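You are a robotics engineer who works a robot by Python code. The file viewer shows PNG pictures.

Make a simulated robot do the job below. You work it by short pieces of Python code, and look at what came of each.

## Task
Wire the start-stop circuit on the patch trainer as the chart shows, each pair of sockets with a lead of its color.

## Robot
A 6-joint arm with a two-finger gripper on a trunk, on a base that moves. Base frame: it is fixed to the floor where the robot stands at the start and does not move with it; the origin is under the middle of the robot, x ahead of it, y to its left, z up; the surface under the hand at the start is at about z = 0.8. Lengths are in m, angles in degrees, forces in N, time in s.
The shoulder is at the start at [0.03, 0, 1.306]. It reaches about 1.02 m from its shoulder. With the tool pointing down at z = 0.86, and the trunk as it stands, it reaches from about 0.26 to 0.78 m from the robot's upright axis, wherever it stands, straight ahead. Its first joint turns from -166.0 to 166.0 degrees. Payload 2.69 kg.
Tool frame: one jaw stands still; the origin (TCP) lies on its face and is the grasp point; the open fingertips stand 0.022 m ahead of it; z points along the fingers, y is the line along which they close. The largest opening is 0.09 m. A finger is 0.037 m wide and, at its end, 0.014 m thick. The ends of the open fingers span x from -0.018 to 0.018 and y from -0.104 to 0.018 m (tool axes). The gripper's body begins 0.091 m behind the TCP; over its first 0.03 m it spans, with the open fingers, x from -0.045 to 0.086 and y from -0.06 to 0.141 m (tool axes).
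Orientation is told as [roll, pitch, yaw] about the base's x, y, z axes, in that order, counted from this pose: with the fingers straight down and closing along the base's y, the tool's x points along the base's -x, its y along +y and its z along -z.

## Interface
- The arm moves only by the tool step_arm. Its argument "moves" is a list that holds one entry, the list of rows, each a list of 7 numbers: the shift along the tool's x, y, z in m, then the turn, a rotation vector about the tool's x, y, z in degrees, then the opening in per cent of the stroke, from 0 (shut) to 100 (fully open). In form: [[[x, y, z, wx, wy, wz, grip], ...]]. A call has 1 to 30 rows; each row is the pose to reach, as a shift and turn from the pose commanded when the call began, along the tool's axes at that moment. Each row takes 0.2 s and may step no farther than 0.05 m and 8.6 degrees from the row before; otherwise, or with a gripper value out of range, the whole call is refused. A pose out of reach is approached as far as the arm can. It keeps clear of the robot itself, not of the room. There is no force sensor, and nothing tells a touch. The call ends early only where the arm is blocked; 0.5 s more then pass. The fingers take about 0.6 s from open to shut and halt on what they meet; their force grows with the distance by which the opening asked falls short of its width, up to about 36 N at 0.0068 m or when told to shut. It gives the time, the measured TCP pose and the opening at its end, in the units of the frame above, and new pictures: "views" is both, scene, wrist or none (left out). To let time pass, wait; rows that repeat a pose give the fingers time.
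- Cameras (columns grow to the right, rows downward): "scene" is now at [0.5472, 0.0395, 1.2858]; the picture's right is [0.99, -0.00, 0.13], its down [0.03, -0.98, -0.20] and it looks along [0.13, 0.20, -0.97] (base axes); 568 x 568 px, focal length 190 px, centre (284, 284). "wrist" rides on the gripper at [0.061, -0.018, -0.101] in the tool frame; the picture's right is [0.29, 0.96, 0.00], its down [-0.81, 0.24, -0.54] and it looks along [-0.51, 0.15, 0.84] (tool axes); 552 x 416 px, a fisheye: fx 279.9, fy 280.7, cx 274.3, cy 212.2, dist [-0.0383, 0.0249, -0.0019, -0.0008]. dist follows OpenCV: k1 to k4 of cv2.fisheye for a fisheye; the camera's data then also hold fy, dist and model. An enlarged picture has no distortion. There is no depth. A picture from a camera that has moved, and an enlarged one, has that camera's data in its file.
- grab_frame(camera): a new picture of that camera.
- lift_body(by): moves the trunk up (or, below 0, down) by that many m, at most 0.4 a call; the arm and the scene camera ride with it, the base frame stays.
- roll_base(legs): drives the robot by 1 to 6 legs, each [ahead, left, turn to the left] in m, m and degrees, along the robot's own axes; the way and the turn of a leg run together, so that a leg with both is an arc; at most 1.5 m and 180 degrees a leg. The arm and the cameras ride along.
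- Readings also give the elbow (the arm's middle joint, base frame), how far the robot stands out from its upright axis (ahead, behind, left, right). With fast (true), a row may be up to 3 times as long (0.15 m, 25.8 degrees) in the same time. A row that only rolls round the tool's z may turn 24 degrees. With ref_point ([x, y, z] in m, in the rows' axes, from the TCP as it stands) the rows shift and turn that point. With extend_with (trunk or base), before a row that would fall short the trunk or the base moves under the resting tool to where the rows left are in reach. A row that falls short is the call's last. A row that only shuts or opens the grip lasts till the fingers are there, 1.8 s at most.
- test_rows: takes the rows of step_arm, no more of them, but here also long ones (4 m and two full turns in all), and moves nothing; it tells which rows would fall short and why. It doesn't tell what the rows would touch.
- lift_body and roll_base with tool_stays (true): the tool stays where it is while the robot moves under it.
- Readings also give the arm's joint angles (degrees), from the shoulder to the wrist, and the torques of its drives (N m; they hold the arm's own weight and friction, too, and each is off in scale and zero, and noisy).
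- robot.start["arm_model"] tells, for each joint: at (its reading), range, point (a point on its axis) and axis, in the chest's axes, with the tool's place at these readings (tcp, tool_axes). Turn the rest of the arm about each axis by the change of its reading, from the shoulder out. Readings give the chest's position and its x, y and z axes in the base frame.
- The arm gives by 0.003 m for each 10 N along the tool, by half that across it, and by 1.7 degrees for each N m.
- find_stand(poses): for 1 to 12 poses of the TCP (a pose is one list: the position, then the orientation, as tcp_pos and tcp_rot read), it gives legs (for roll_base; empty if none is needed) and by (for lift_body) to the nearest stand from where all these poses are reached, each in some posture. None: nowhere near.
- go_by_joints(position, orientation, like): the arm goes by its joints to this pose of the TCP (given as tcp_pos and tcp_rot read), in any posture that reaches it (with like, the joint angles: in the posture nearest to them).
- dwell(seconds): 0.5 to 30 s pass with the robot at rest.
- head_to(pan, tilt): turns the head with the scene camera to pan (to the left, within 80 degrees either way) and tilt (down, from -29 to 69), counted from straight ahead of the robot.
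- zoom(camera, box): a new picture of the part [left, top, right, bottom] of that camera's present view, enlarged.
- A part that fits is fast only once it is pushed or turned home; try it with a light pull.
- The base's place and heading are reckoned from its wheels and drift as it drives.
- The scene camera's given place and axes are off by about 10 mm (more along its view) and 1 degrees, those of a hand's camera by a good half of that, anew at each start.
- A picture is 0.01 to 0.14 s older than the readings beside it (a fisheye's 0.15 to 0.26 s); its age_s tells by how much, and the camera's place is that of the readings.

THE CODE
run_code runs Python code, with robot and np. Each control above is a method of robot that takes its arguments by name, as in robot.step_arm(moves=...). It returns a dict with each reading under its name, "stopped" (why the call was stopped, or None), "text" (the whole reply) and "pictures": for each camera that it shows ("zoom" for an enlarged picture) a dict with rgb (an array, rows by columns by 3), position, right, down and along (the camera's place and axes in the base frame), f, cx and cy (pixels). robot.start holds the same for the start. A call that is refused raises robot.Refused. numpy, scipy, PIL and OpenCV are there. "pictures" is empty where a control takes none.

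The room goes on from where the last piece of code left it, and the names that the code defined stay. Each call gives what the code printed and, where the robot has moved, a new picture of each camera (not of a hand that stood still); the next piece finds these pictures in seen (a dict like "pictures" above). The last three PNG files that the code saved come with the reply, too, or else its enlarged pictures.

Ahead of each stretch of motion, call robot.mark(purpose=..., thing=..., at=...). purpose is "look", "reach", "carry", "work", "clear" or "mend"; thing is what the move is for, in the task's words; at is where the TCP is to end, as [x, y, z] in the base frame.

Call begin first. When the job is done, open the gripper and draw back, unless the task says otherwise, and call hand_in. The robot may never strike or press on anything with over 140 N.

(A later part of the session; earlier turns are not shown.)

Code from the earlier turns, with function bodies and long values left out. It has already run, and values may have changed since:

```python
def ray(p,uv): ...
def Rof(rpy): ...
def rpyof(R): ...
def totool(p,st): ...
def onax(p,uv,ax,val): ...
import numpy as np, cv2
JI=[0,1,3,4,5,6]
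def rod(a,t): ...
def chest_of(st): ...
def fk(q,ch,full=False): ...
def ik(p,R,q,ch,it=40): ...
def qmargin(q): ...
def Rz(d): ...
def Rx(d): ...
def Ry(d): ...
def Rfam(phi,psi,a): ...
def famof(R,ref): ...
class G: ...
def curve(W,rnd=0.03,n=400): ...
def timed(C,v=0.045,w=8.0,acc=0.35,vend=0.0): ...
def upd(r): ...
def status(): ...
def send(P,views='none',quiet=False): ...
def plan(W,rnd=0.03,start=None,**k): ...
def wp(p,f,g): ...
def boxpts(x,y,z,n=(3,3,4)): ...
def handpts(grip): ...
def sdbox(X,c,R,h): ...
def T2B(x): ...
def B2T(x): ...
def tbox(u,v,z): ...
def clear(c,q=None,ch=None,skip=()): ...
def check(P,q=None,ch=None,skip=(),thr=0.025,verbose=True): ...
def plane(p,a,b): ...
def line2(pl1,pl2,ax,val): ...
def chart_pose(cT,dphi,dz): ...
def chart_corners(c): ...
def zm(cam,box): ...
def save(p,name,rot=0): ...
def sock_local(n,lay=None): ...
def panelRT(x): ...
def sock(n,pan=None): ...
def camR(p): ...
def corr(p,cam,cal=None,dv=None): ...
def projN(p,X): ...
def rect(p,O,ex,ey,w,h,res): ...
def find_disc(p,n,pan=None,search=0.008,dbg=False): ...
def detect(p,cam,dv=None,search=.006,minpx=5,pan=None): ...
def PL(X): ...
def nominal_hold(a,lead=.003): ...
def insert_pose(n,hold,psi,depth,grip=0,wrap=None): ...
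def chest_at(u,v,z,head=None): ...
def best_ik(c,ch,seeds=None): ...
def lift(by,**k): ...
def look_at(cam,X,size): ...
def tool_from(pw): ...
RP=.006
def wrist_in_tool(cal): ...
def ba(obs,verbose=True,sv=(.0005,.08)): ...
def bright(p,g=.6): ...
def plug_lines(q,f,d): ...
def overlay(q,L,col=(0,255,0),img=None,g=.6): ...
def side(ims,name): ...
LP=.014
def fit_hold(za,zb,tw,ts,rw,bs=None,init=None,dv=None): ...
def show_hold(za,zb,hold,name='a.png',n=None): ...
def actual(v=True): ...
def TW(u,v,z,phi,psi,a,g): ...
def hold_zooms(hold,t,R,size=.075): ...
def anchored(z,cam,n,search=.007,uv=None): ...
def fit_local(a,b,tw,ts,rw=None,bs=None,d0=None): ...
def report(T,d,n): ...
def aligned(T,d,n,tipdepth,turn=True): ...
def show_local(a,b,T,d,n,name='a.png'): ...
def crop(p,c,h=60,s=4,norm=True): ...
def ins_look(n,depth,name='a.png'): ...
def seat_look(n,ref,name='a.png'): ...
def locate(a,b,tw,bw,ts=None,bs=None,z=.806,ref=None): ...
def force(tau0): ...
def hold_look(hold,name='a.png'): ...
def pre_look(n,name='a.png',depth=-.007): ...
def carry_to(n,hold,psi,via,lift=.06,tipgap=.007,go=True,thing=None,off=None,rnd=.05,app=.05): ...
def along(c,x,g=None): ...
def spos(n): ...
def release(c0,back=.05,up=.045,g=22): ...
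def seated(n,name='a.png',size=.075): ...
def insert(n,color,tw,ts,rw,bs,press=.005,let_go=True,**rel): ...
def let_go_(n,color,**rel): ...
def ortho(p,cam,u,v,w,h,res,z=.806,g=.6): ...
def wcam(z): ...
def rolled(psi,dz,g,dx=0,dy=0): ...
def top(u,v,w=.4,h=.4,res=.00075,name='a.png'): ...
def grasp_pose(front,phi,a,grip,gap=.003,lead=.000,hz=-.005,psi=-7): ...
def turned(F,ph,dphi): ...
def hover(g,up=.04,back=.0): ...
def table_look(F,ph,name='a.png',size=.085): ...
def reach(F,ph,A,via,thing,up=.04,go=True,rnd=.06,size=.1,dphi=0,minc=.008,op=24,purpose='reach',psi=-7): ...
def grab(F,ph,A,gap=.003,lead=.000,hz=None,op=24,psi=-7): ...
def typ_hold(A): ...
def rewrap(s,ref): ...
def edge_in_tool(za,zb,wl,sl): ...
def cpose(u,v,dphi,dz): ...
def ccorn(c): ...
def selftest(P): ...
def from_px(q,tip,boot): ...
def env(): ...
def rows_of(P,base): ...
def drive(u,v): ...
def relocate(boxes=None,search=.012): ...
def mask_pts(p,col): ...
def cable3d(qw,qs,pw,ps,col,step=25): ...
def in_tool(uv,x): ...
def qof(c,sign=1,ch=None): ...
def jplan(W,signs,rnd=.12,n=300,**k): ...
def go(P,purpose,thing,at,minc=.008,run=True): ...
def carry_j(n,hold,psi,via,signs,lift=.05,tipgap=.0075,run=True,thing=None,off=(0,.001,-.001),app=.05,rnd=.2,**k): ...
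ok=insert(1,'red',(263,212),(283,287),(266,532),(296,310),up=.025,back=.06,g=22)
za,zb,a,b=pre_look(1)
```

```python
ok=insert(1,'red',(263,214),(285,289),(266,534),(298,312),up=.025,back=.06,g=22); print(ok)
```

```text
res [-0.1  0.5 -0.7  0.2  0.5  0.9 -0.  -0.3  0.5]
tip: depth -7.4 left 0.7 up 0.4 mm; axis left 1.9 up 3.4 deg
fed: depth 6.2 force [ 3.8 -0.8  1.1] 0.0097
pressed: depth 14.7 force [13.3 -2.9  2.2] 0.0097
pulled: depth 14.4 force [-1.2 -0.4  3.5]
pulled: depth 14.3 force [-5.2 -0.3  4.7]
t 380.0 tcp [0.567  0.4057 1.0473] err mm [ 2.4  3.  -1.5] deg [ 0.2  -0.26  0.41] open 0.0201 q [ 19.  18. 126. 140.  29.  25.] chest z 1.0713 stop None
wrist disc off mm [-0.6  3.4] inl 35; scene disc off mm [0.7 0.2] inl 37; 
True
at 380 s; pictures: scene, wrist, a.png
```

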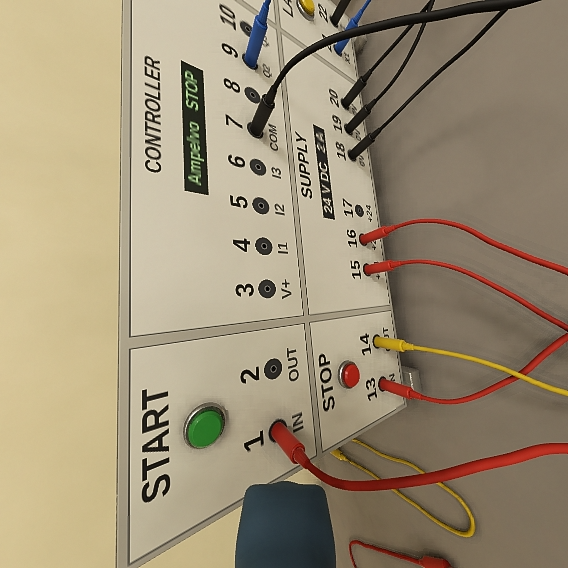

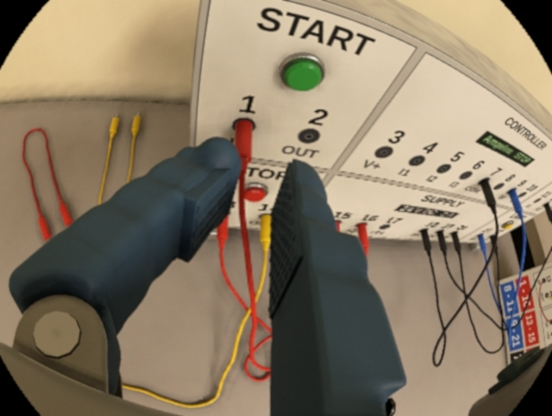

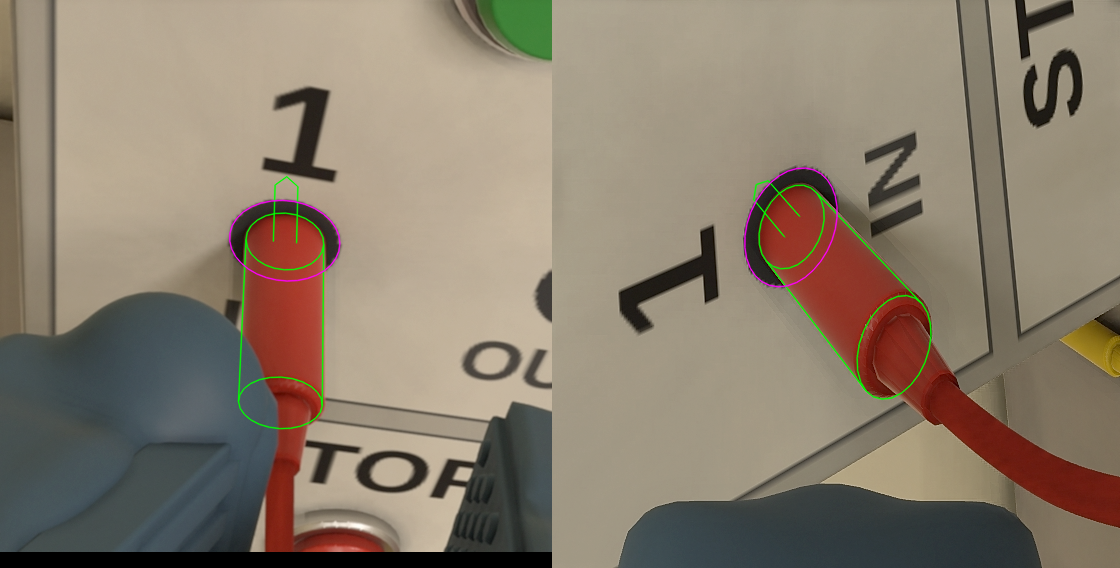

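```python
z=look_at('wrist',T2B([.72,.55,.806]),.16);q=corr(z,'wrist');side([bright(z)],'a.png')
top(.80,.52,w=.4,h=.34,res=.0006,name='b.png')
ph=215+G.th;F=T2B([.672,.54,.806])-Rz(ph)[:,0]*LP
print('chest rel',B2T(G.ch[0]),B2T(fk(G.q,G.ch,True)[2][1]))
def chest_st(u,v,z):
    x,y,hd=G.st['robot x, y, heading'];d=T2B([u,v,0])[:2]-[x,y];return (np.r_[G.ch[0][:2]+d,z],G.ch[1])
for u in(.04,.08,.11):
  for v in(.55,.68,.8):
    row=[]
    for cz in(1.07,1.2):
      for dp in(0,12):
        g=grasp_pose(*turned(F,ph,dp),30,24);S=[q_ for q_ in best_ik(g,chest_st(u,v,cz),seeds=[(0,70,0),(-20,100,0)]) if q_[5]>0 and q_[3]>0]
        row.append('%3d/%3d'%(S[0][3],S[0][5]) if S else '   -   ')
    print(u,v,row)
```

```text
chest rel [0.0414 0.5439 1.0713] [0.0673 0.5393 1.0719]
0.04 0.55 ['   -   ', '   -   ', '   -   ', '   -   ']
0.04 0.68 ['   -   ', '   -   ', '   -   ', '   -   ']
0.04 0.8 ['   -   ', '   -   ', '   -   ', '   -   ']
0.08 0.55 ['   -   ', ' 32/116', '   -   ', '   -   ']
0.08 0.68 [' 22/120', ' 43/106', '   -   ', '   -   ']
0.08 0.8 ['   -   ', ' 41/102', '   -   ', '   -   ']
0.11 0.55 [' 38/117', ' 49/108', '   -   ', ' 27/110']
0.11 0.68 [' 45/110', ' 56/101', ' 11/117', ' 40/ 99']
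0.11 0.8 [' 40/108', ' 55/ 97', '   -   ', ' 38/ 96']
at 380 s; pictures: a.png, b.png
```

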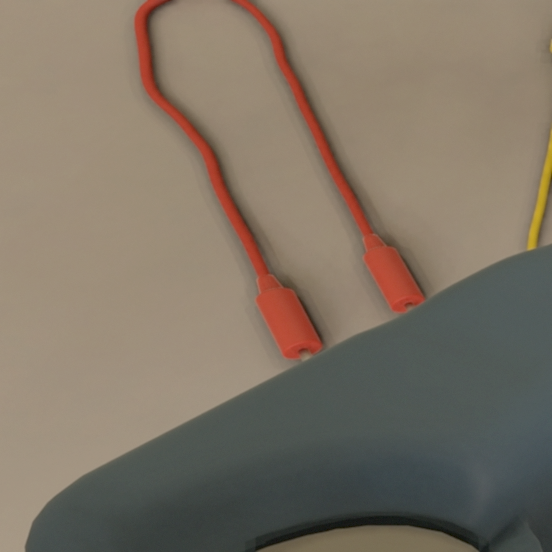

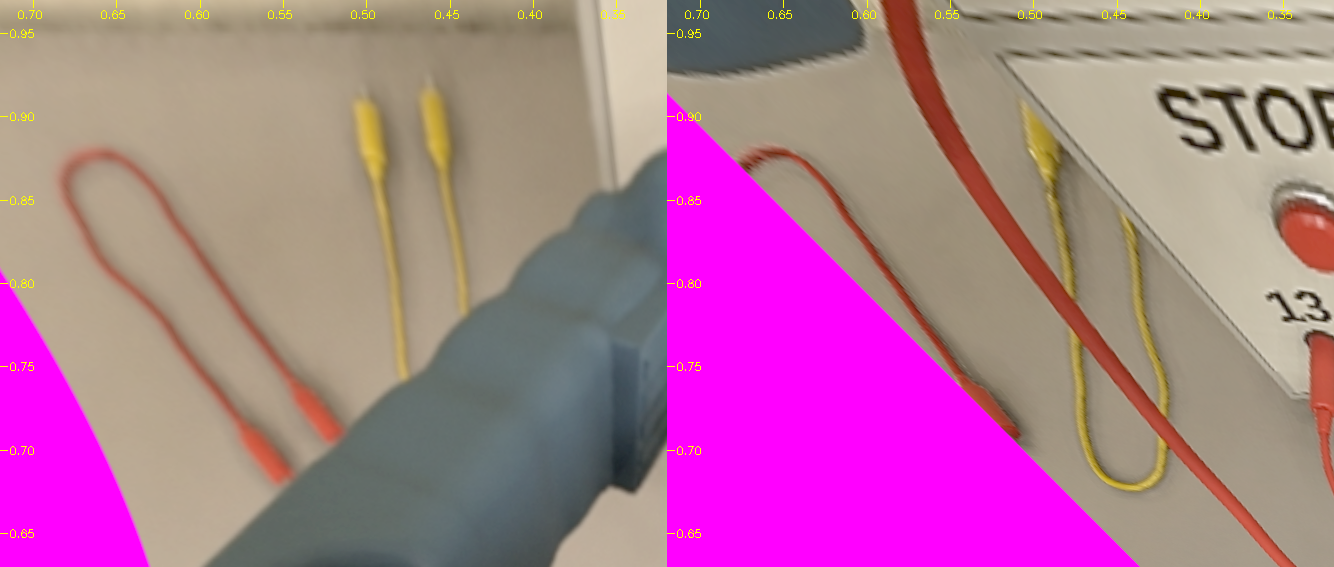

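```python
def push_pose(F,ph,op,gap=.004,hz=.0015,psi=-10,a=88):
    "upright hand, heading opposite to the pin; the fixed finger's face stands gap beside the barrel's middle"
    hp=ph-180;R=Rfam(hp,psi,a);y0=-Rz(hp)[:,1];m=F-Rz(ph)[:,0]*.016+y0*(RP+gap+.001);m[2]=G.zt+hz
    return wp(m-R@[0,0,.022],(hp,psi,a),op)
g=push_pose(F,ph,30);h=g.copy();h[2]+=.045
P=plan([TW(.60,.36,1.07,5,-5,45,26),TW(.66,.52,.97,30,-10,78,30),h],rnd=.06)
Q=go(P,'reach','',g,run=False)
F2=F+Rz(ph)[:,0]*.05-Rz(ph+40)[:,0]*.05;g2=grasp_pose(F2,ph+40,28,24);print(B2T(F2),np.round(qof(g2,1)[JI]),{k:round(v*1000) for k,v in clear(g2,qof(g2,1),G.ch).items() if v<.05})
```

```text
rows 13 ikerr 0.0000 margin 14 maxdq 25 qend [-15.  44.  91. -12.  39. 158.] min elbow 91 min|j6| 18
  near: mov/p1 24@0, fix/p1 27@0
True
[[ 19.  17. 125. 137.  27.  28.]
 [ 17.  13. 124. 103.  19.  55.]
 [ 10.  12. 121.  55.  18.  98.]
 [  0.  18. 114.  18.  23. 132.]
 [ -9.  28. 104.  -2.  32. 150.]
 [-14.  39.  95. -10.  37. 156.]
 [-15.  44.  91. -12.  39. 158.]]
[0.6555 0.5676 0.806 ] [-33.  73.  59. -43.  96. -43.] {('fix', 'table'): -5, ('mov', 'table'): -10, ('body', 'table'): 17, ('rear', 'table'): 36, ('head', 'table'): 20}
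at 380 s; pictures: scene, wrist
```

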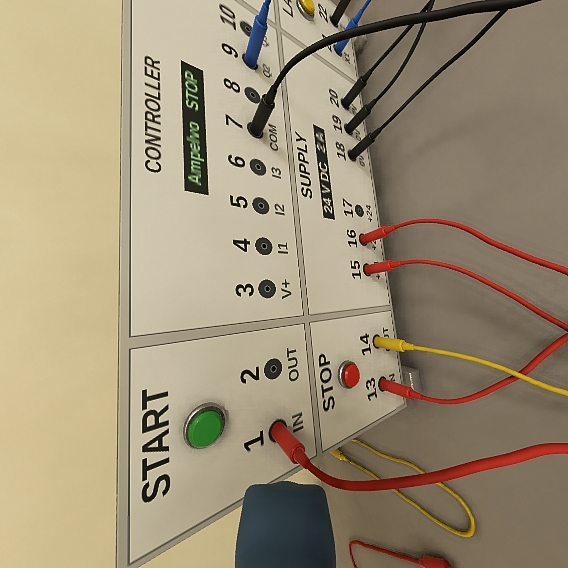

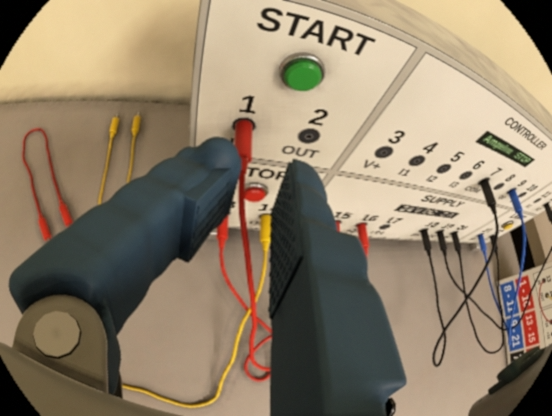

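```python
P=plan([TW(.60,.36,1.075,18,-5,45,26),TW(.66,.52,.97,34,-10,78,30),h],rnd=.06)
go(P,'reach','red lead, plug for socket 17',g)
za,zb,a,b=table_look(F,ph,size=.12)
```

```text
rows 14 ikerr 0.0000 margin 14 maxdq 19 qend [-15.  44.  91. -12.  39. 158.] min elbow 91 min|j6| 26
  near: mov/p1 23@0, fix/p1 26@0, head/panel 27@8
t 384.0 tcp [0.5845 0.6789 0.8676] err mm [-0.2  3.2 -0.6] deg [0.02 0.12 0.42] open 0.0265 q [-16.  43.  92. -12.  39. 157.] chest z 1.0711 stop None
true-cmd mm [-1.1  2.6 -0.7] deg [0.16 0.05 0.3 ]
at 384 s; pictures: scene, wrist, a.png
```

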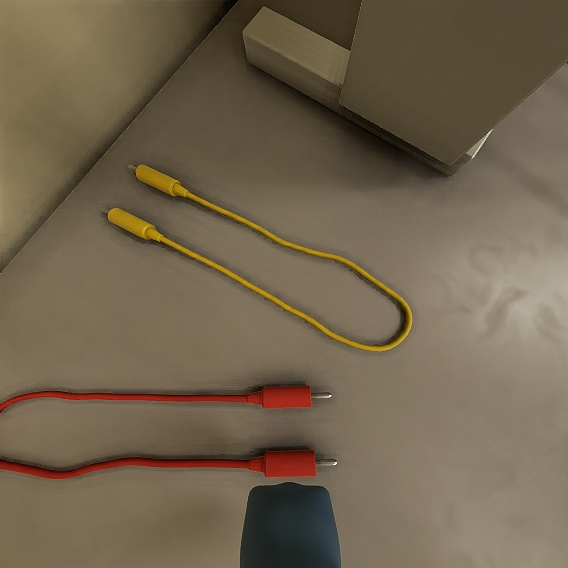

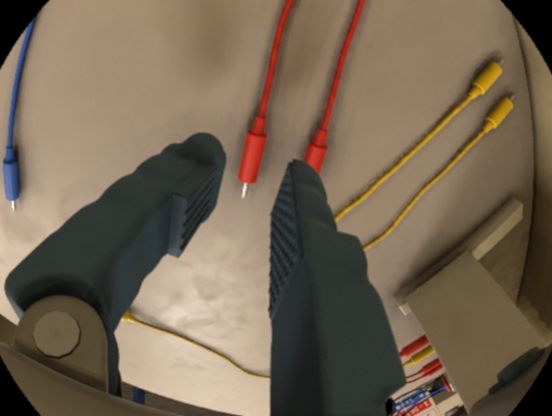

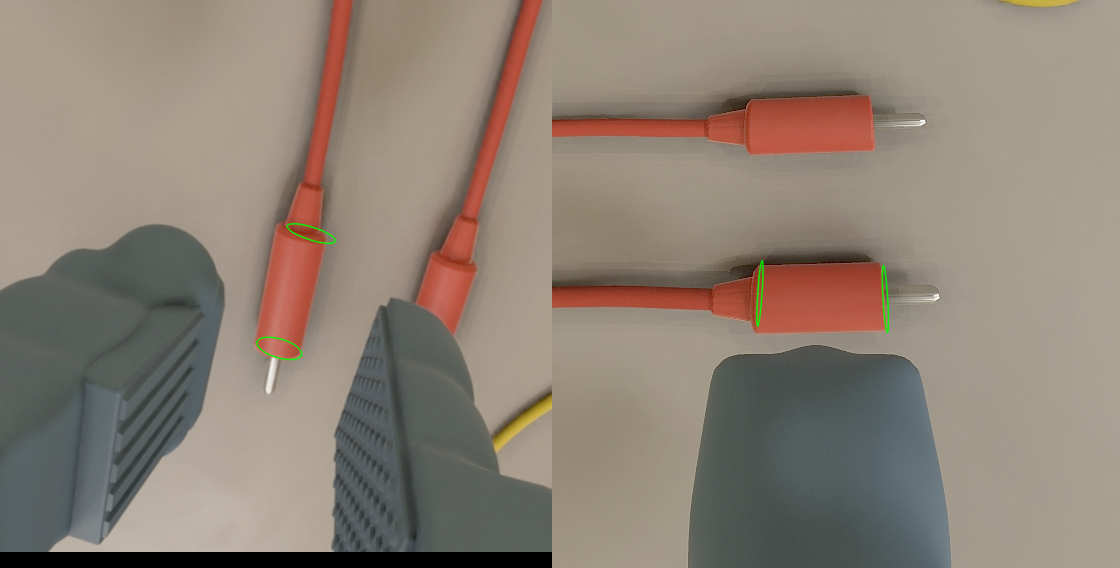

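```python
F,ph=locate(a,b,(268,393),(313,186),(387,296),(160,299),ref=225)
c=F+Rz(ph)[:,0]*.05
def sw(d,op,gap): 
    p=push_pose(c-Rz(ph+d)[:,0]*.05,ph+d,op,gap=gap);p[:2]-=G.off[:2];return p
g=sw(0,28,.004);u_=g.copy();u_[2]+=.015
P1=plan([u_,g],rnd=.004,v=.02)
arc=[sw(2,19,.0)]+[sw(d,18,0) for d in range(6,43,6)]
P2=plan(arc,start=g,rnd=0,v=.012,w=6.5)
e=sw(42,26,.003);e2=e.copy();e2[2]+=.05
F2=c-Rz(ph+40)[:,0]*.05;ph2=ph+40;g2=grasp_pose(F2,ph2,28,24);h2=hover(g2,.042)
x=B2T(e2[:3])
P3=plan([e,e2,TW(x[0]-.01,x[1]+.01,.92,165,-8,72,24),TW(x[0]-.01,x[1]+.015,.91,235,-7,42,24),h2],start=P2[-1],rnd=.012)
P=np.vstack([P1,P2,P3]);Q,w,me,mm=check(P,thr=.03);print(selftest(P),len(P1),len(P2),len(P3));print(np.round(Q[::4][:,JI]))
```

```text
wrist: tip [0.6724 0.5397 0.806 ] len 55.4 phi(table) 218.0 | scene: diff mm [0.6 0.1 0. ] phi 218.0 | stereo z 0.8059 0.8062
rows 43 ikerr 0.0000 margin 12 maxdq 13 qend [-33.  66.  66. -45.  95. -44.] min elbow 54 min|j6| 24
  near: mov/table -6@4, fix/table 1@4
True 5 10 28
[[-15.  44.  91. -12.  38. 157.]
 [-15.  48.  92. -13.  34. 155.]
 [-16.  46.  96. -10.  30. 139.]
 [-16.  43. 102.  -3.  25. 110.]
 [-15.  38. 102.  -0.  30. 103.]
 [-11.  38.  99.  17.  39.  55.]
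 [-10.  41.  89.  18.  57.  25.]
 [-12.  48.  76.  11.  76.   3.]
 [-17.  58.  59.  -1.  96. -16.]
 [-24.  63.  54. -19. 103. -35.]
 [-32.  66.  63. -40.  97. -44.]]
at 384 s; pictures: scene, wrist
```

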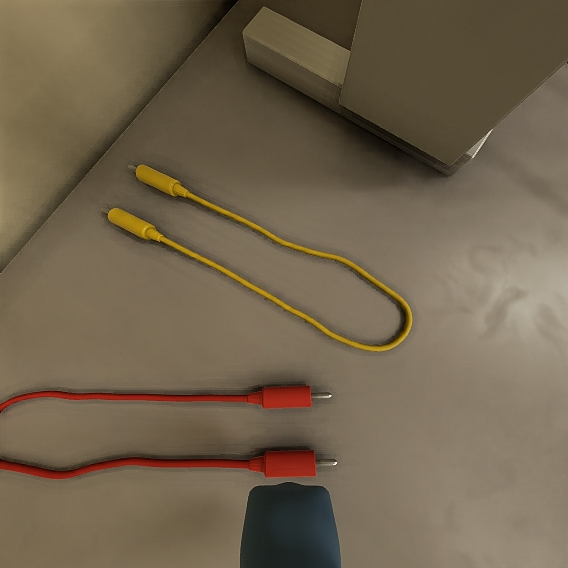

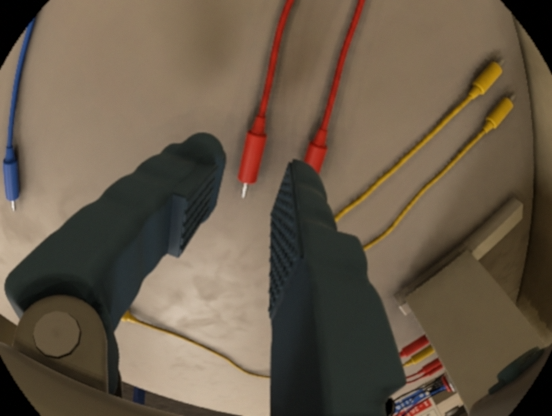

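```python
robot.mark(purpose='work',thing='red lead, swing its plug round for the grip',at=[float(x) for x in P2[-1][:3]])
tau0=np.array(G.st['joint torques']);send(np.vstack([P1,P2]));print(force(tau0));actual()
za,zb,a,b=table_look(F2,ph2,size=.12)
```

```text
t 387.2 tcp [0.5386 0.699  0.8222] err mm [-0.6  3.7 -1. ] deg [ 0.34 -0.29  0.07] open 0.0169 q [-16.  42. 103.  -1.  24. 105.] chest z 1.0712 stop None
[-3.1038  0.5048 -5.6059]
true-cmd mm [-0.4  2.8 -1.2] deg [ 0.28 -0.22  0.04]
at 387 s; pictures: scene, wrist, a.png
```

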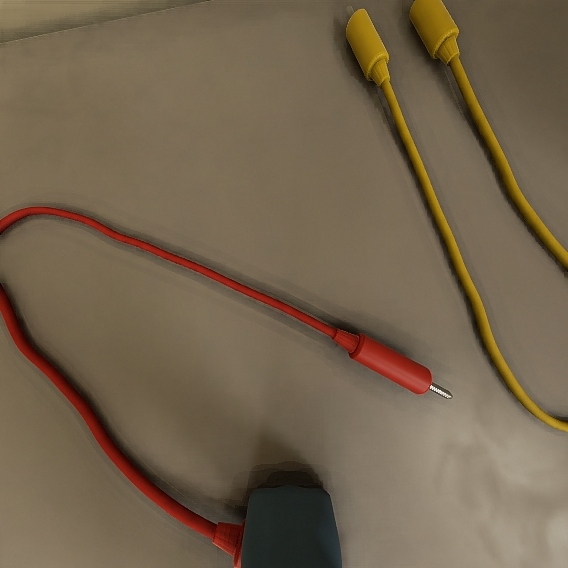

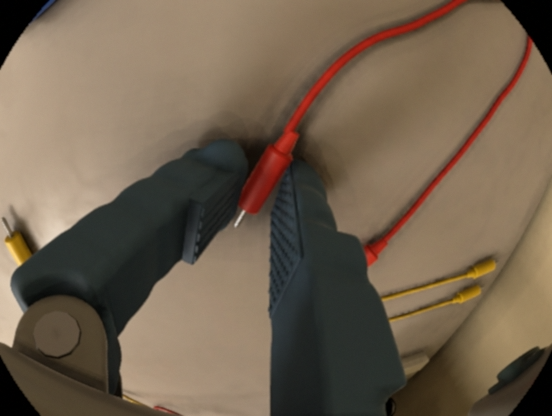

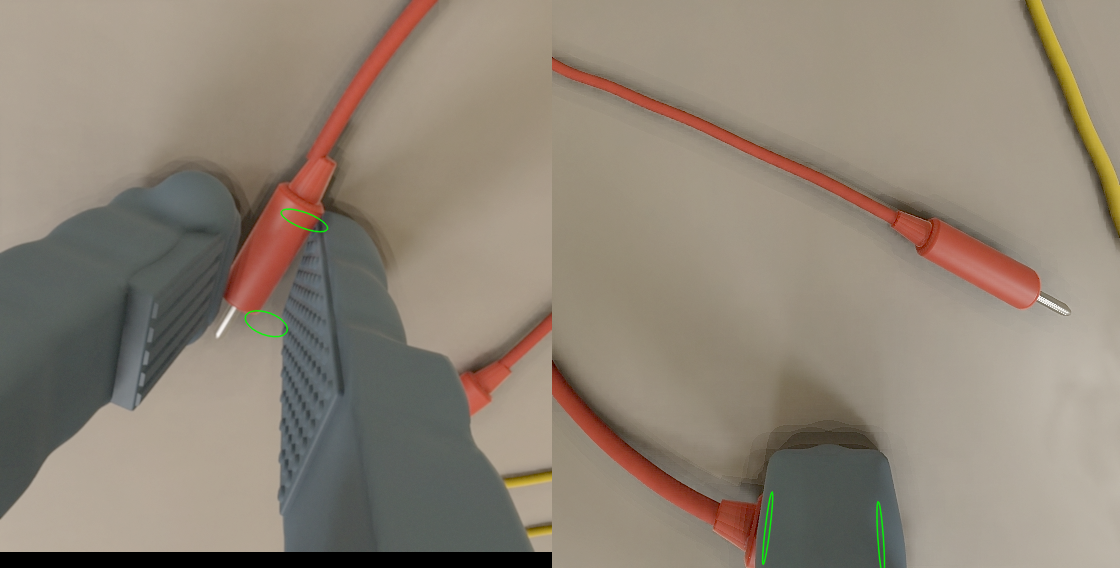

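```python
F2,ph2=locate(a,b,(217,337),(324,161),ref=260)
for d in(0,-8):
    g2=grasp_pose(*turned(F2,ph2,d),28,24);print(np.round(qof(g2,1)[JI]),{k:round(v*1000) for k,v in clear(g2,qof(g2,1),G.ch).items() if v<.05})
```

```text
wrist: tip [0.6414 0.5619 0.806 ] len 54.2 phi(table) 245.9
[-32.  77.  50. -38. 104. -41.] {('fix', 'table'): -5, ('mov', 'table'): -10, ('body', 'table'): 17, ('rear', 'table'): 36, ('head', 'table'): 20}
[-30.  81.  41. -34. 111. -40.] {('fix', 'table'): -5, ('mov', 'table'): -10, ('body', 'table'): 17, ('rear', 'table'): 36, ('head', 'table'): 20}
at 387 s; pictures: none, as the robot has not moved
```

```python
e=G.cmd.copy();e[6]=27;e[:3]+=Rfam(*e[3:6])[:,1]*.002;e2=e.copy();e2[2]+=.045;x=B2T(e2[:3])
via=[e,e2,TW(x[0]-.01,x[1]+.01,.91,165,-8,72,24),TW(x[0]-.01,x[1]+.015,.90,228,-7,46,24)]
F,ph=F2,ph2
za,zb,a,b=reach(F,ph,29,via,'red lead, plug for socket 17',rnd=.012,dphi=2,up=.035,minc=-.008)
```

```text
rows 27 ikerr 0.0000 margin 12 maxdq 13 qend [-32.  71.  56. -38. 103. -42.] min elbow 54 min|j6| 26
  near: mov/table 7@0, fix/table 14@0
rows 1 ikerr 0.0000 margin 14 maxdq 4 qend [-32.  75.  53. -38. 101. -41.] min elbow 53 min|j6| 101
  near: body/table 19@0, head/table 23@0
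t 394.2 tcp [0.5286 0.721  0.8564] err mm [ 0.8  3.2 -1.8] deg [ 0.24  0.1  -0.18] open 0.0218 q [-32.  70.  57. -38. 102. -42.] chest z 1.0708 stop None
true-cmd mm [-0.3  3.5 -0.6] deg [ 0.1   0.08 -0.11]
at 394 s; pictures: scene, wrist, a.png
```

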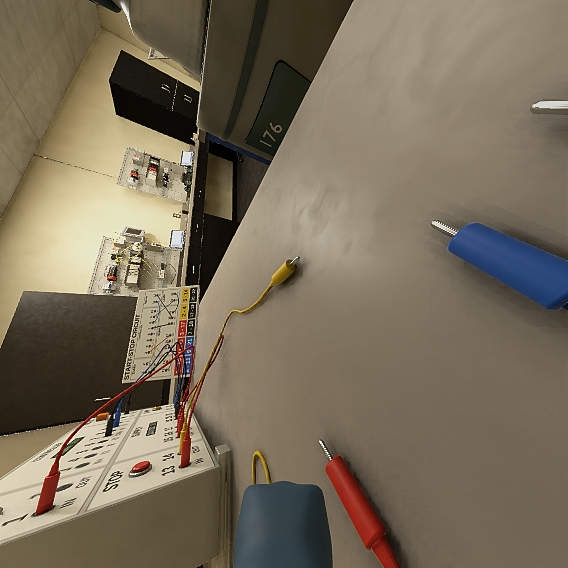

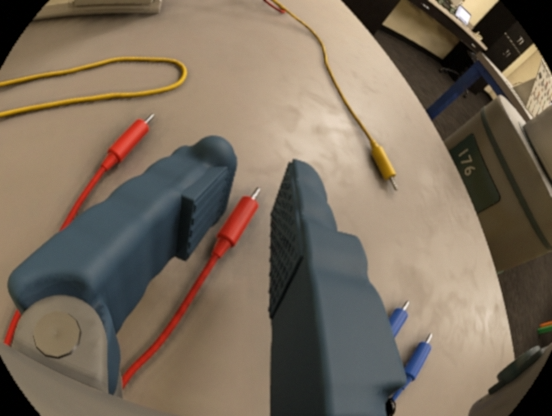

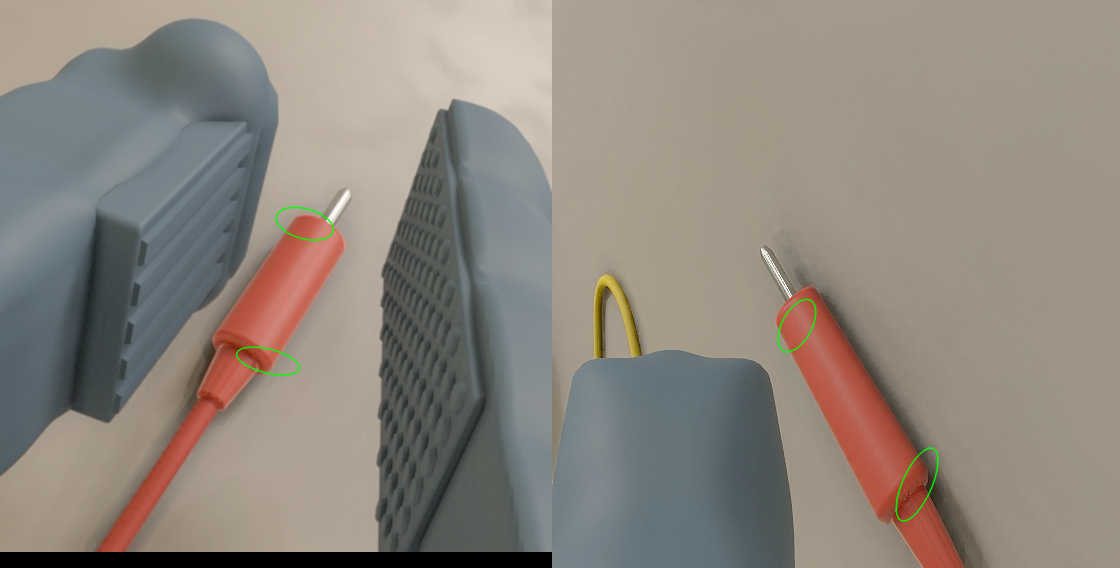

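```python
F,ph=locate(a,b,(350,189),(209,402))
for d in(6,9,12,15):
    g2=grasp_pose(*turned(F,ph,d),29,24);u_=hover(g2,.05)
    try: print(d,np.round(qof(g2,1)[JI]),np.round(qof(u_,1)[JI]),{k:round(v*1000) for k,v in clear(g2,qof(g2,1),G.ch).items() if v<.05})
    except Exception as ex: print(d,'none')
```

```text
wrist: tip [0.6353 0.5667 0.806 ] len 56.1 phi(table) 229.5
6 [-29.  82.  39. -32. 112. -40.] [-29.  76.  43. -33. 114. -41.] {('fix', 'table'): -5, ('mov', 'table'): -10, ('body', 'table'): 19, ('rear', 'table'): 38, ('head', 'table'): 23}
9 [-30.  80.  42. -34. 110. -40.] [-30.  74.  46. -34. 111. -41.] {('fix', 'table'): -5, ('mov', 'table'): -10, ('body', 'table'): 19, ('rear', 'table'): 38, ('head', 'table'): 23}
12 [-30.  78.  46. -35. 107. -41.] [-30.  73.  50. -35. 108. -42.] {('fix', 'table'): -5, ('mov', 'table'): -10, ('body', 'table'): 19, ('rear', 'table'): 38, ('head', 'table'): 23}
15 [-31.  77.  50. -37. 104. -41.] [-31.  71.  53. -37. 106. -43.] {('fix', 'table'): -5, ('mov', 'table'): -10, ('body', 'table'): 19, ('rear', 'table'): 38, ('head', 'table'): 23}
at 394 s; pictures: none, as the robot has not moved
```

```python
t,R=grab(*turned(F,ph,13),28.5,gap=.0045,lead=.0005,op=28); 
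hold=typ_hold(28.5); za,zb=hold_look(hold)[:2]
```

```text
touch -5.5 N; t 396.4 tcp [0.5322 0.7174 0.8241] err mm [-1.1  2.8 -0. ] deg [-0.29 -0.19  0.2 ] open 0.0102 q [-31.  77.  48. -36. 106. -41.] chest z 1.0716 stop None
true-cmd mm [-1.1  2.4 -0.2] deg [-0.25 -0.19  0.18]
force [-1.7 -0.4 -3.4] C1 z 0.7978 reading 0.7980
at 396 s; pictures: scene, wrist, a.png
```

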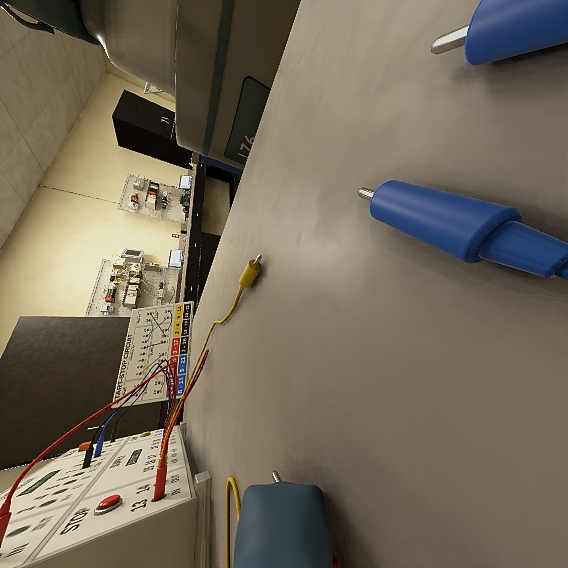

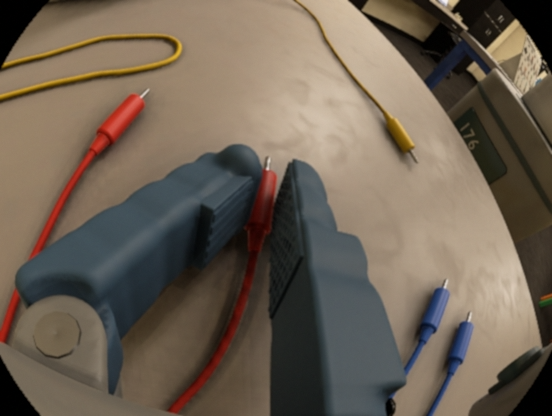

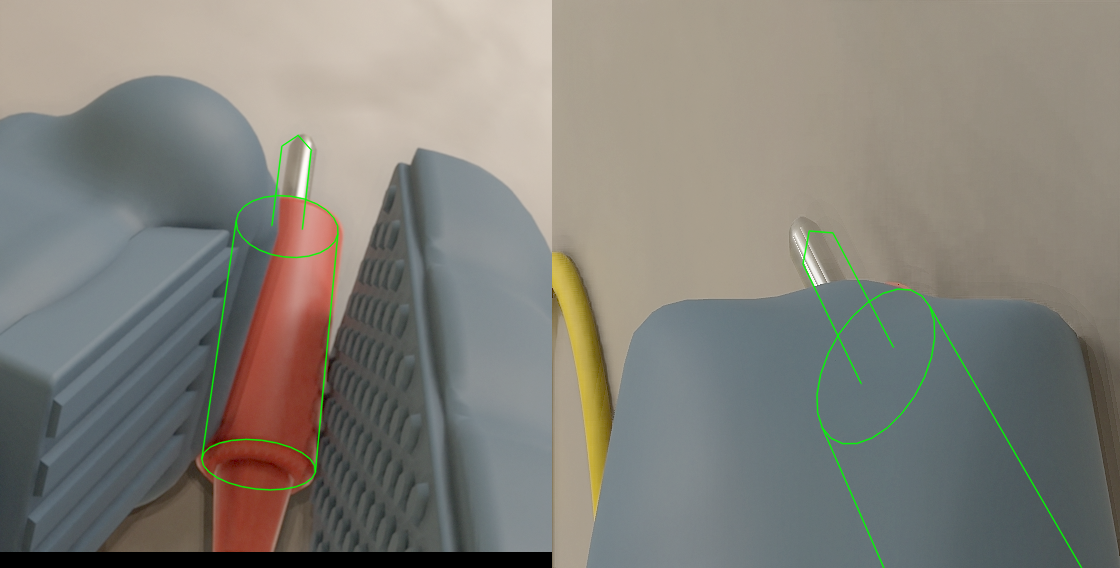

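```python
hold=fit_hold(za,zb,(303,135),(247,218),(255,465),(265,282),init=hold)
via=[TW(.635,.59,.92,236,-7,44,0),TW(.62,.58,1.0,195,-7,70,0),TW(.61,.575,1.07,145,-7,72,0),TW(.61,.57,1.18,95,-7,58,0),TW(.58,.54,1.31,62,-7,40,0),
     TW(.495,.42,1.315,48,-8,34,0),TW(.495,.21,1.30,25,-12,30,0),TW(.495,.20,1.25,20,-12,30,0),TW(.44,.16,1.16,12,-15,30,0),TW(.45,.11,1.04,3,-18,29,0),TW(.55,.095,.93,-2,-20,28,0)]
P,Q=carry_to(17,hold,-22,via,go=False,lift=.04);print(np.round(Q[::3][:,JI]));print(selftest(P))
```

```text
hold f mm [-0.5 -7.4 33.3] alpha 28.1 yaw -1.3 res [ 5.5 -4.1 -0.9  6.4  0.2 -4.3  7.5]
rows 48 ikerr 0.0000 margin 9 maxdq 9 qend [ 35.  53.  96. 130.  42.   1.] min elbow 49 min|j6| 42
  near: mov/p16 8@47, mov/p15 20@47
[[-30.  75.  49. -35. 106. -41.]
 [-25.  58.  63. -22.  98. -37.]
 [-19.  49.  69.  -8.  93. -26.]
 [-14.  40.  77.   3.  85. -13.]
 [-11.  35.  81.  10.  82.   5.]
 [ -8.  29.  84.  16.  80.  25.]
 [ -5.  25.  84.  23.  82.  43.]
 [ -1.  20.  86.  32.  81.  61.]
 [  5.  11.  91.  43.  79.  75.]
 [ 18.  -1. 101.  54.  76.  79.]
 [ 36.  -3. 105.  59.  79.  72.]
 [ 47.   5. 101.  63.  73.  68.]
 [ 53.   8. 114.  73.  61.  51.]
 [ 55.  19. 121.  92.  52.  26.]
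 [ 47.  35. 117. 116.  48.   6.]
 [ 38.  49. 102. 128.  44.   0.]]
True
at 396 s; pictures: scene, wrist
```

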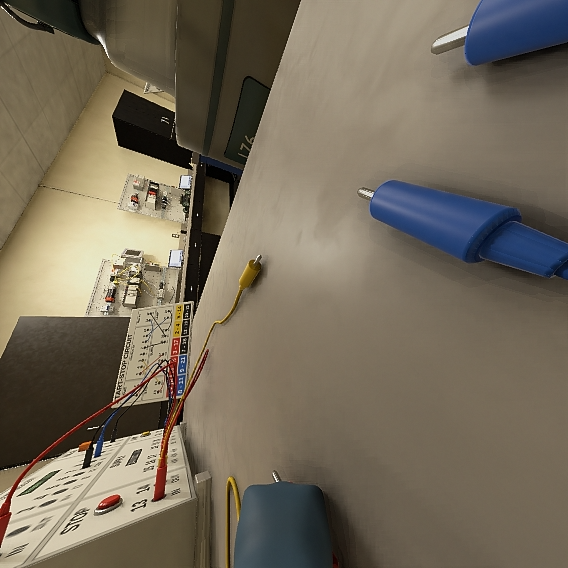

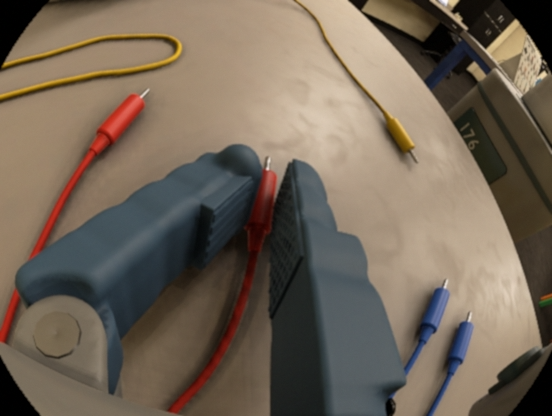

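```python
h1=typ_hold(28.5);p_=hold[1]+h1[1];hold=((hold[0]+h1[0])/2,p_/np.linalg.norm(p_))
za,zb,a,b=carry_to(17,hold,-22,via,lift=.04,thing='red lead, plug for socket 17',off=np.array([.0005,.0018,-.0015]))
```

```text
rows 48 ikerr 0.0000 margin 9 maxdq 9 qend [ 35.  53.  97. 132.  41.   0.] min elbow 49 min|j6| 41
  near: mov/p16 9@47
t 408.5 tcp [0.6466 0.2073 0.8813] err mm [ 3.9  1.8 -1.3] deg [0.31 0.05 0.4 ] open 0.0102 q [ 35.  52.  98. 132.  42.   0.] chest z 1.0713 stop None
wrist disc off mm [-1.4  0.6] inl 55; scene disc off mm [0.8 0.6] inl 66;
at 409 s; pictures: scene, wrist, a.png, b.png
```

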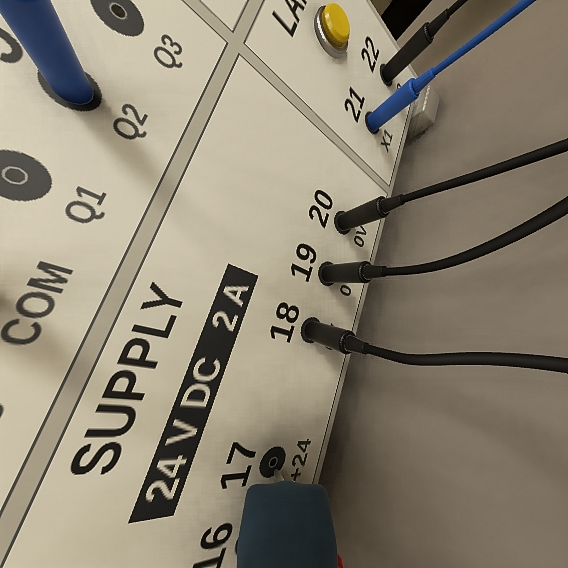

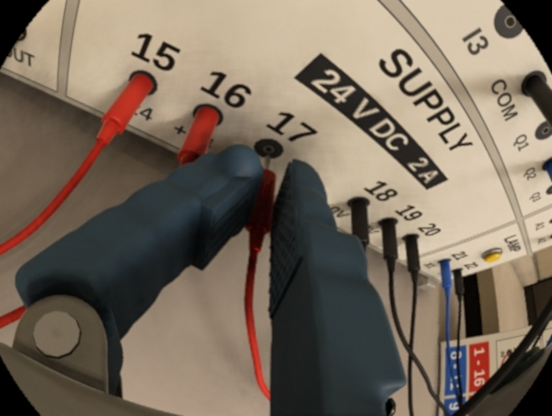

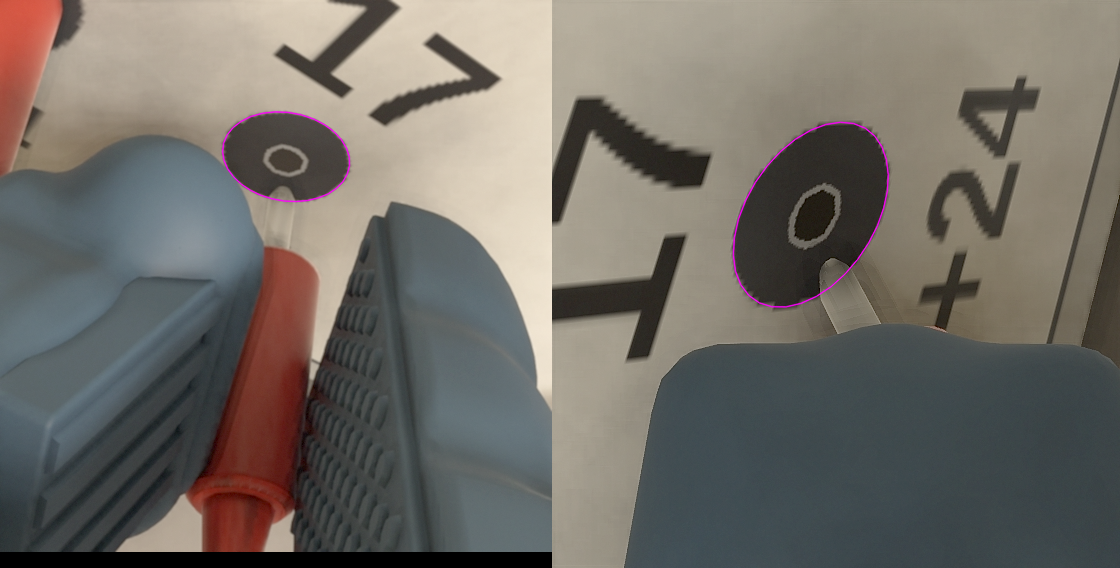

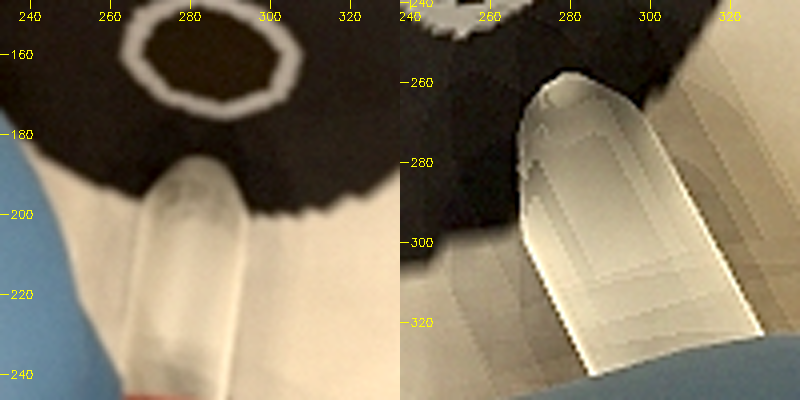

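```python
ok=insert(17,'red',(282,187),(279,260),(240,500),(305,325),up=.03,back=.065,g=19); print(ok)
```

```text
res [ 2.  -0.5 -1.6  2.8  0.1  0.1  0.1 -2.7  3.6]
tip: depth -5.5 left 0.1 up 0.8 mm; axis left 0.5 up 0.3 deg
fed: depth 3.5 force [1.2 1.8 2.6] 0.0102
pressed: depth 13.7 force [11.  -2.7  0.1] 0.0102
pulled: depth 13.6 force [ 1.1 -1.9  1.2]
pulled: depth 13.4 force [-2.8 -1.6  1.5]
t 415.1 tcp [0.5966 0.2068 0.9089] err mm [ 0.9  2.2 -2.3] deg [ 0.1  -0.17  0.1 ] open 0.0169 q [ 38.  46. 107. 131.  44.  -2.] chest z 1.0712 stop None
wrist disc off mm [-0.3  1.7] inl 33; scene disc off mm [0.9 0.6] inl 39; 
True
at 415 s; pictures: scene, wrist, a.png
```

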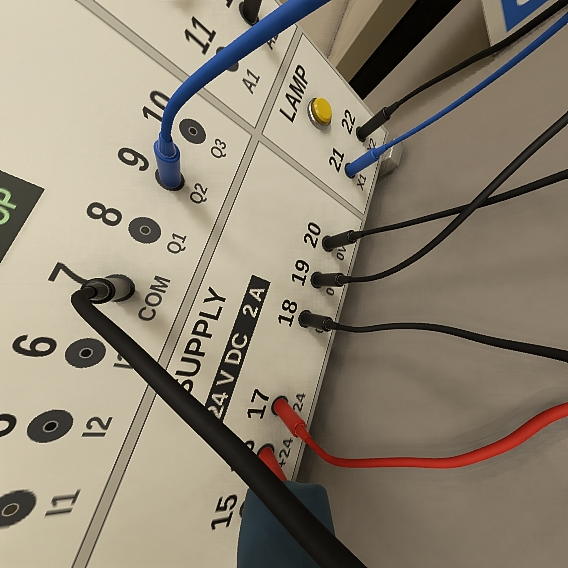

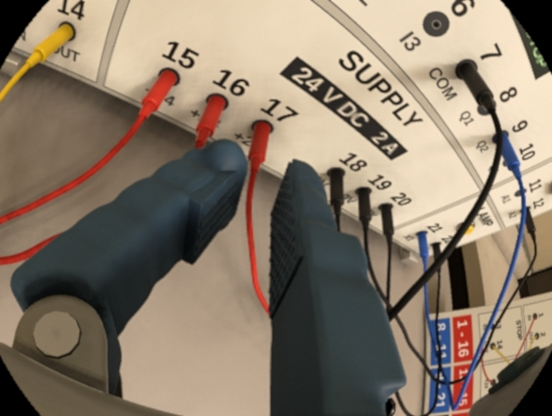

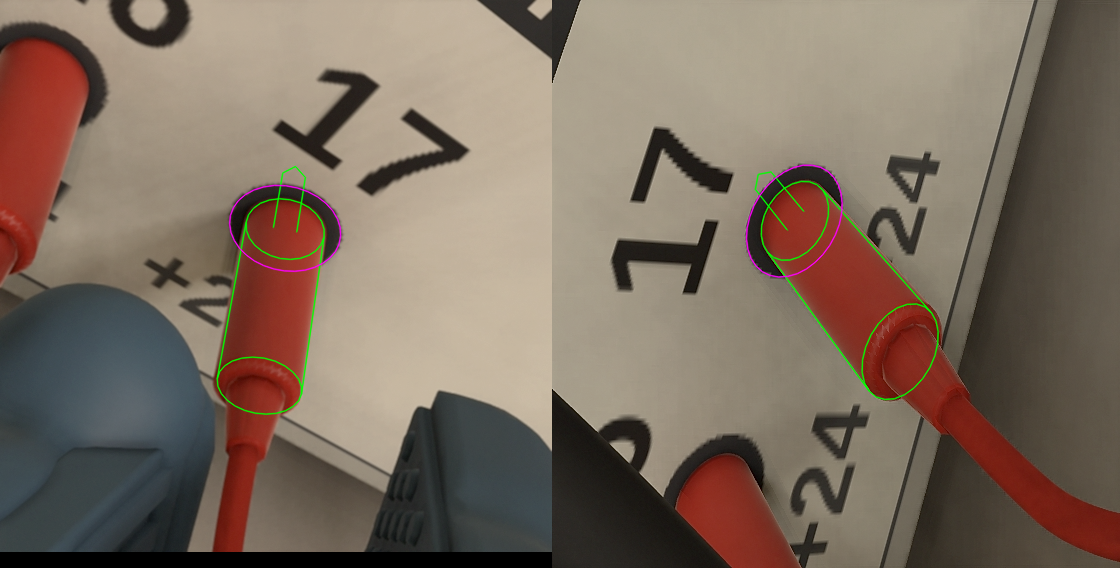

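```python
print(B2T(G.cmd[:3]),G.cmd)
P=plan([TW(.53,.085,.93,0,-20,28,24),TW(.47,.13,.955,25,-10,34,24),TW(.46,.16,.945,40,-7,34,24)],rnd=.04)
go(P,'reach','red lead, free plug for socket 3',T2B([.47,.19,.824]))
top(.52,.2,w=.45,h=.4,res=.0007,name='b.png')
```

```text
[0.6231 0.086  0.9112] [  0.5957   0.2046   0.9112   7.9894 -21.9941  27.6588  19.    ]
rows 10 ikerr 0.0000 margin 33 maxdq 14 qend [ 53.  40. 104.  61.  69.  30.] min elbow 104 min|j6| 44
  near: 
t 417.5 tcp [0.4225 0.2488 0.9425] err mm [ 0.9  1.8 -2.5] deg [0.28 0.03 0.26] open 0.021 q [ 54.  40. 105.  62.  69.  29.] chest z 1.0714 stop None
true-cmd mm [-1.4  2.8 -2.1] deg [0.38 0.01 0.09]
at 417 s; pictures: scene, wrist, b.png
```

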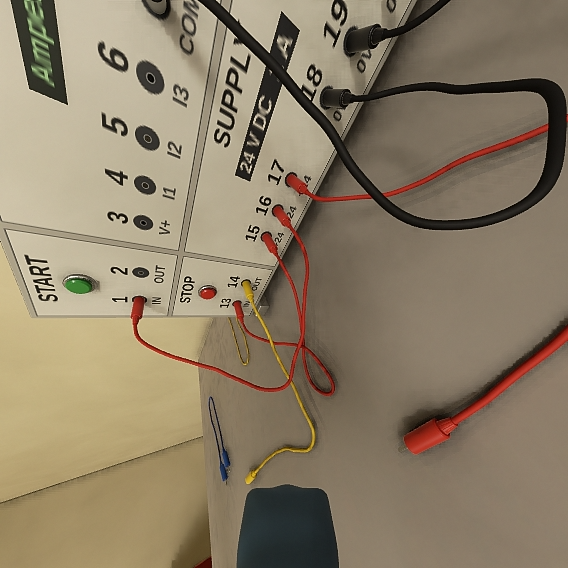

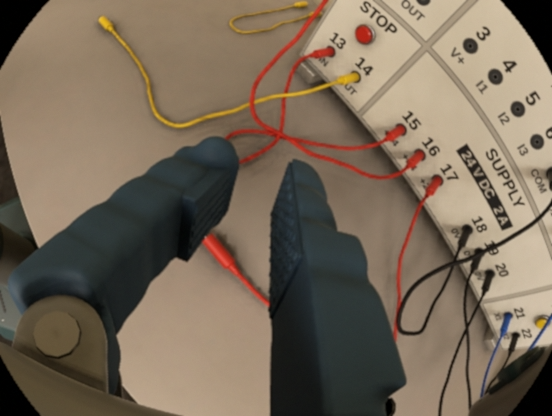

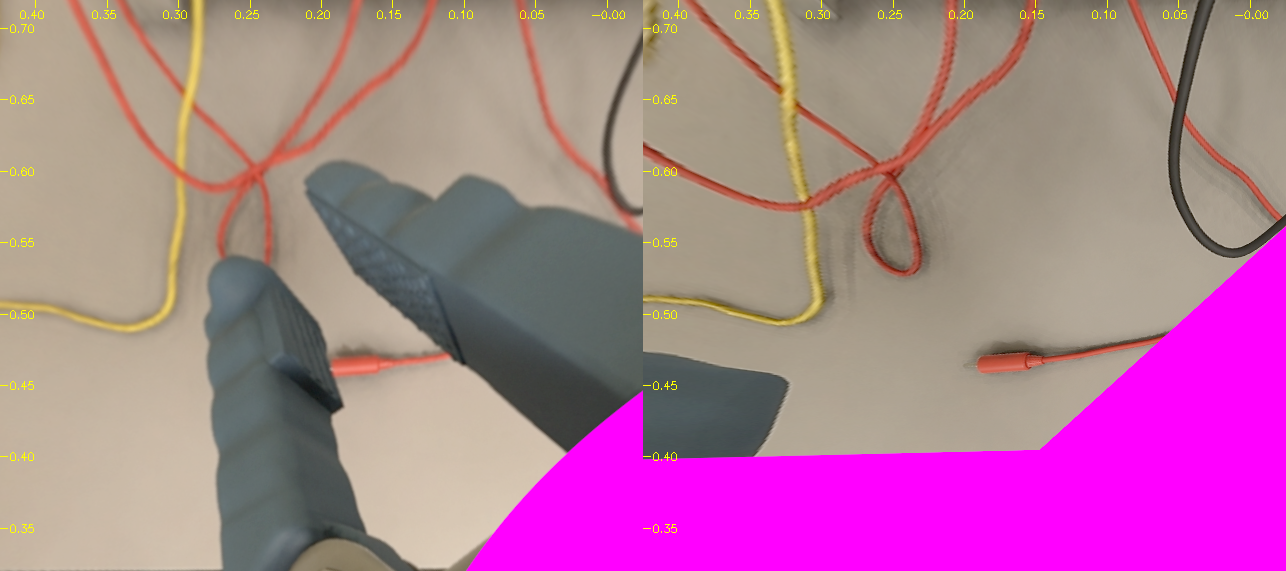

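```python
pw=robot.grab_frame(camera='wrist')['pictures']['wrist'];ps=robot.grab_frame(camera='scene')['pictures']['scene'];qw=corr(pw,'wrist');qs=corr(ps,'scene')
def poly3d(qw,W,qs,S):
    S=np.array(S,float);D=np.vstack([np.linspace(S[i],S[i+1],40) for i in range(len(S)-1)]);out=[]
    for uv in W:
        o,d=ray(qw,uv);s=np.linspace(.06,.5,441);X=o+s[:,None]*d;X=X[(X[:,2]>.8)&((X-qs['position'])@qs['along']>.005)];U=projN(qs,X)
        e=np.linalg.norm(U[:,None]-D[None],axis=2).min(1);k=e.argmin();out.append(np.r_[B2T(X[k]),e[k]])
    return np.array(out)
L1=poly3d(qw,[(545,212),(500,245),(440,268),(410,290),(400,315)],qs,[(205,0),(270,65),(330,130),(360,180),(400,215),(440,223),(480,220),(530,200),(552,165),(558,120)])
L2=poly3d(qw,[(410,334),(425,328),(440,292),(455,255)],qs,[(552,165),(558,120),(550,90),(500,86),(450,88),(400,92),(355,97)])
print(np.round(L1,3));print(np.round(L2,3))
z=look_at('scene',T2B([.465,.175,.806]),.1);q=corr(z,'scene');side([bright(z)],'a.png')
ph=96+G.th;F=T2B([.462,.20,.806])-Rz(ph)[:,0]*LP
for dp,psi in((0,-7),(-12,-7),(-12,-11),(-20,-9)):
    g=grasp_pose(*turned(F,ph,dp),29,24,psi=psi);R=Rfam(*g[3:6]);hc=B2T(g[:3]+R@[0,.09,-.162])
    print(dp,psi,np.round(hc,3),np.round(np.linalg.norm(np.vstack([L1,L2])[:,:3]-hc,axis=1)-.087,3),np.round(qof(g,1)[JI]),{k:round(v*1000) for k,v in clear(g).items() if v<.04 and k[1]!='table'})
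```

```text
[[ 0.662  0.015  0.988 24.328]
 [ 0.607  0.032  0.949  0.633]
 [ 0.57   0.051  0.906  0.068]
 [ 0.546  0.052  0.886  0.294]
 [ 0.528  0.042  0.879  0.503]]
[[ 0.566 -0.024  0.824  0.151]
 [ 0.565 -0.014  0.853  0.642]
 [ 0.635 -0.024  0.833  0.194]
 [ 0.707 -0.02   0.83   0.092]]
0 -7 [0.567 0.026 0.91 ] [ 0.036 -0.031 -0.062 -0.045 -0.034  0.013 -0.017  0.027  0.08 ] [ 43.  75.  54.  30. 106.  18.] {('head', 'p19'): 31, ('head', 'p18'): 16, ('head', 'p17'): 24}
-12 -7 [0.536 0.008 0.91 ] [ 0.061 -0.003 -0.033 -0.036 -0.04   0.009 -0.02   0.042  0.103] [46. 71. 64. 36. 97. 21.] {}
-12 -11 [0.529 0.009 0.915] [ 0.065  0.001 -0.028 -0.032 -0.038  0.017 -0.012  0.051  0.112] [47. 70. 65. 38. 96. 17.] {}
-20 -9 [0.51  0.001 0.913] [ 0.083  0.021 -0.009 -0.019 -0.031  0.021 -0.005  0.063  0.127] [48. 68. 71. 41. 91. 20.] {}
at 417 s; pictures: a.png
```

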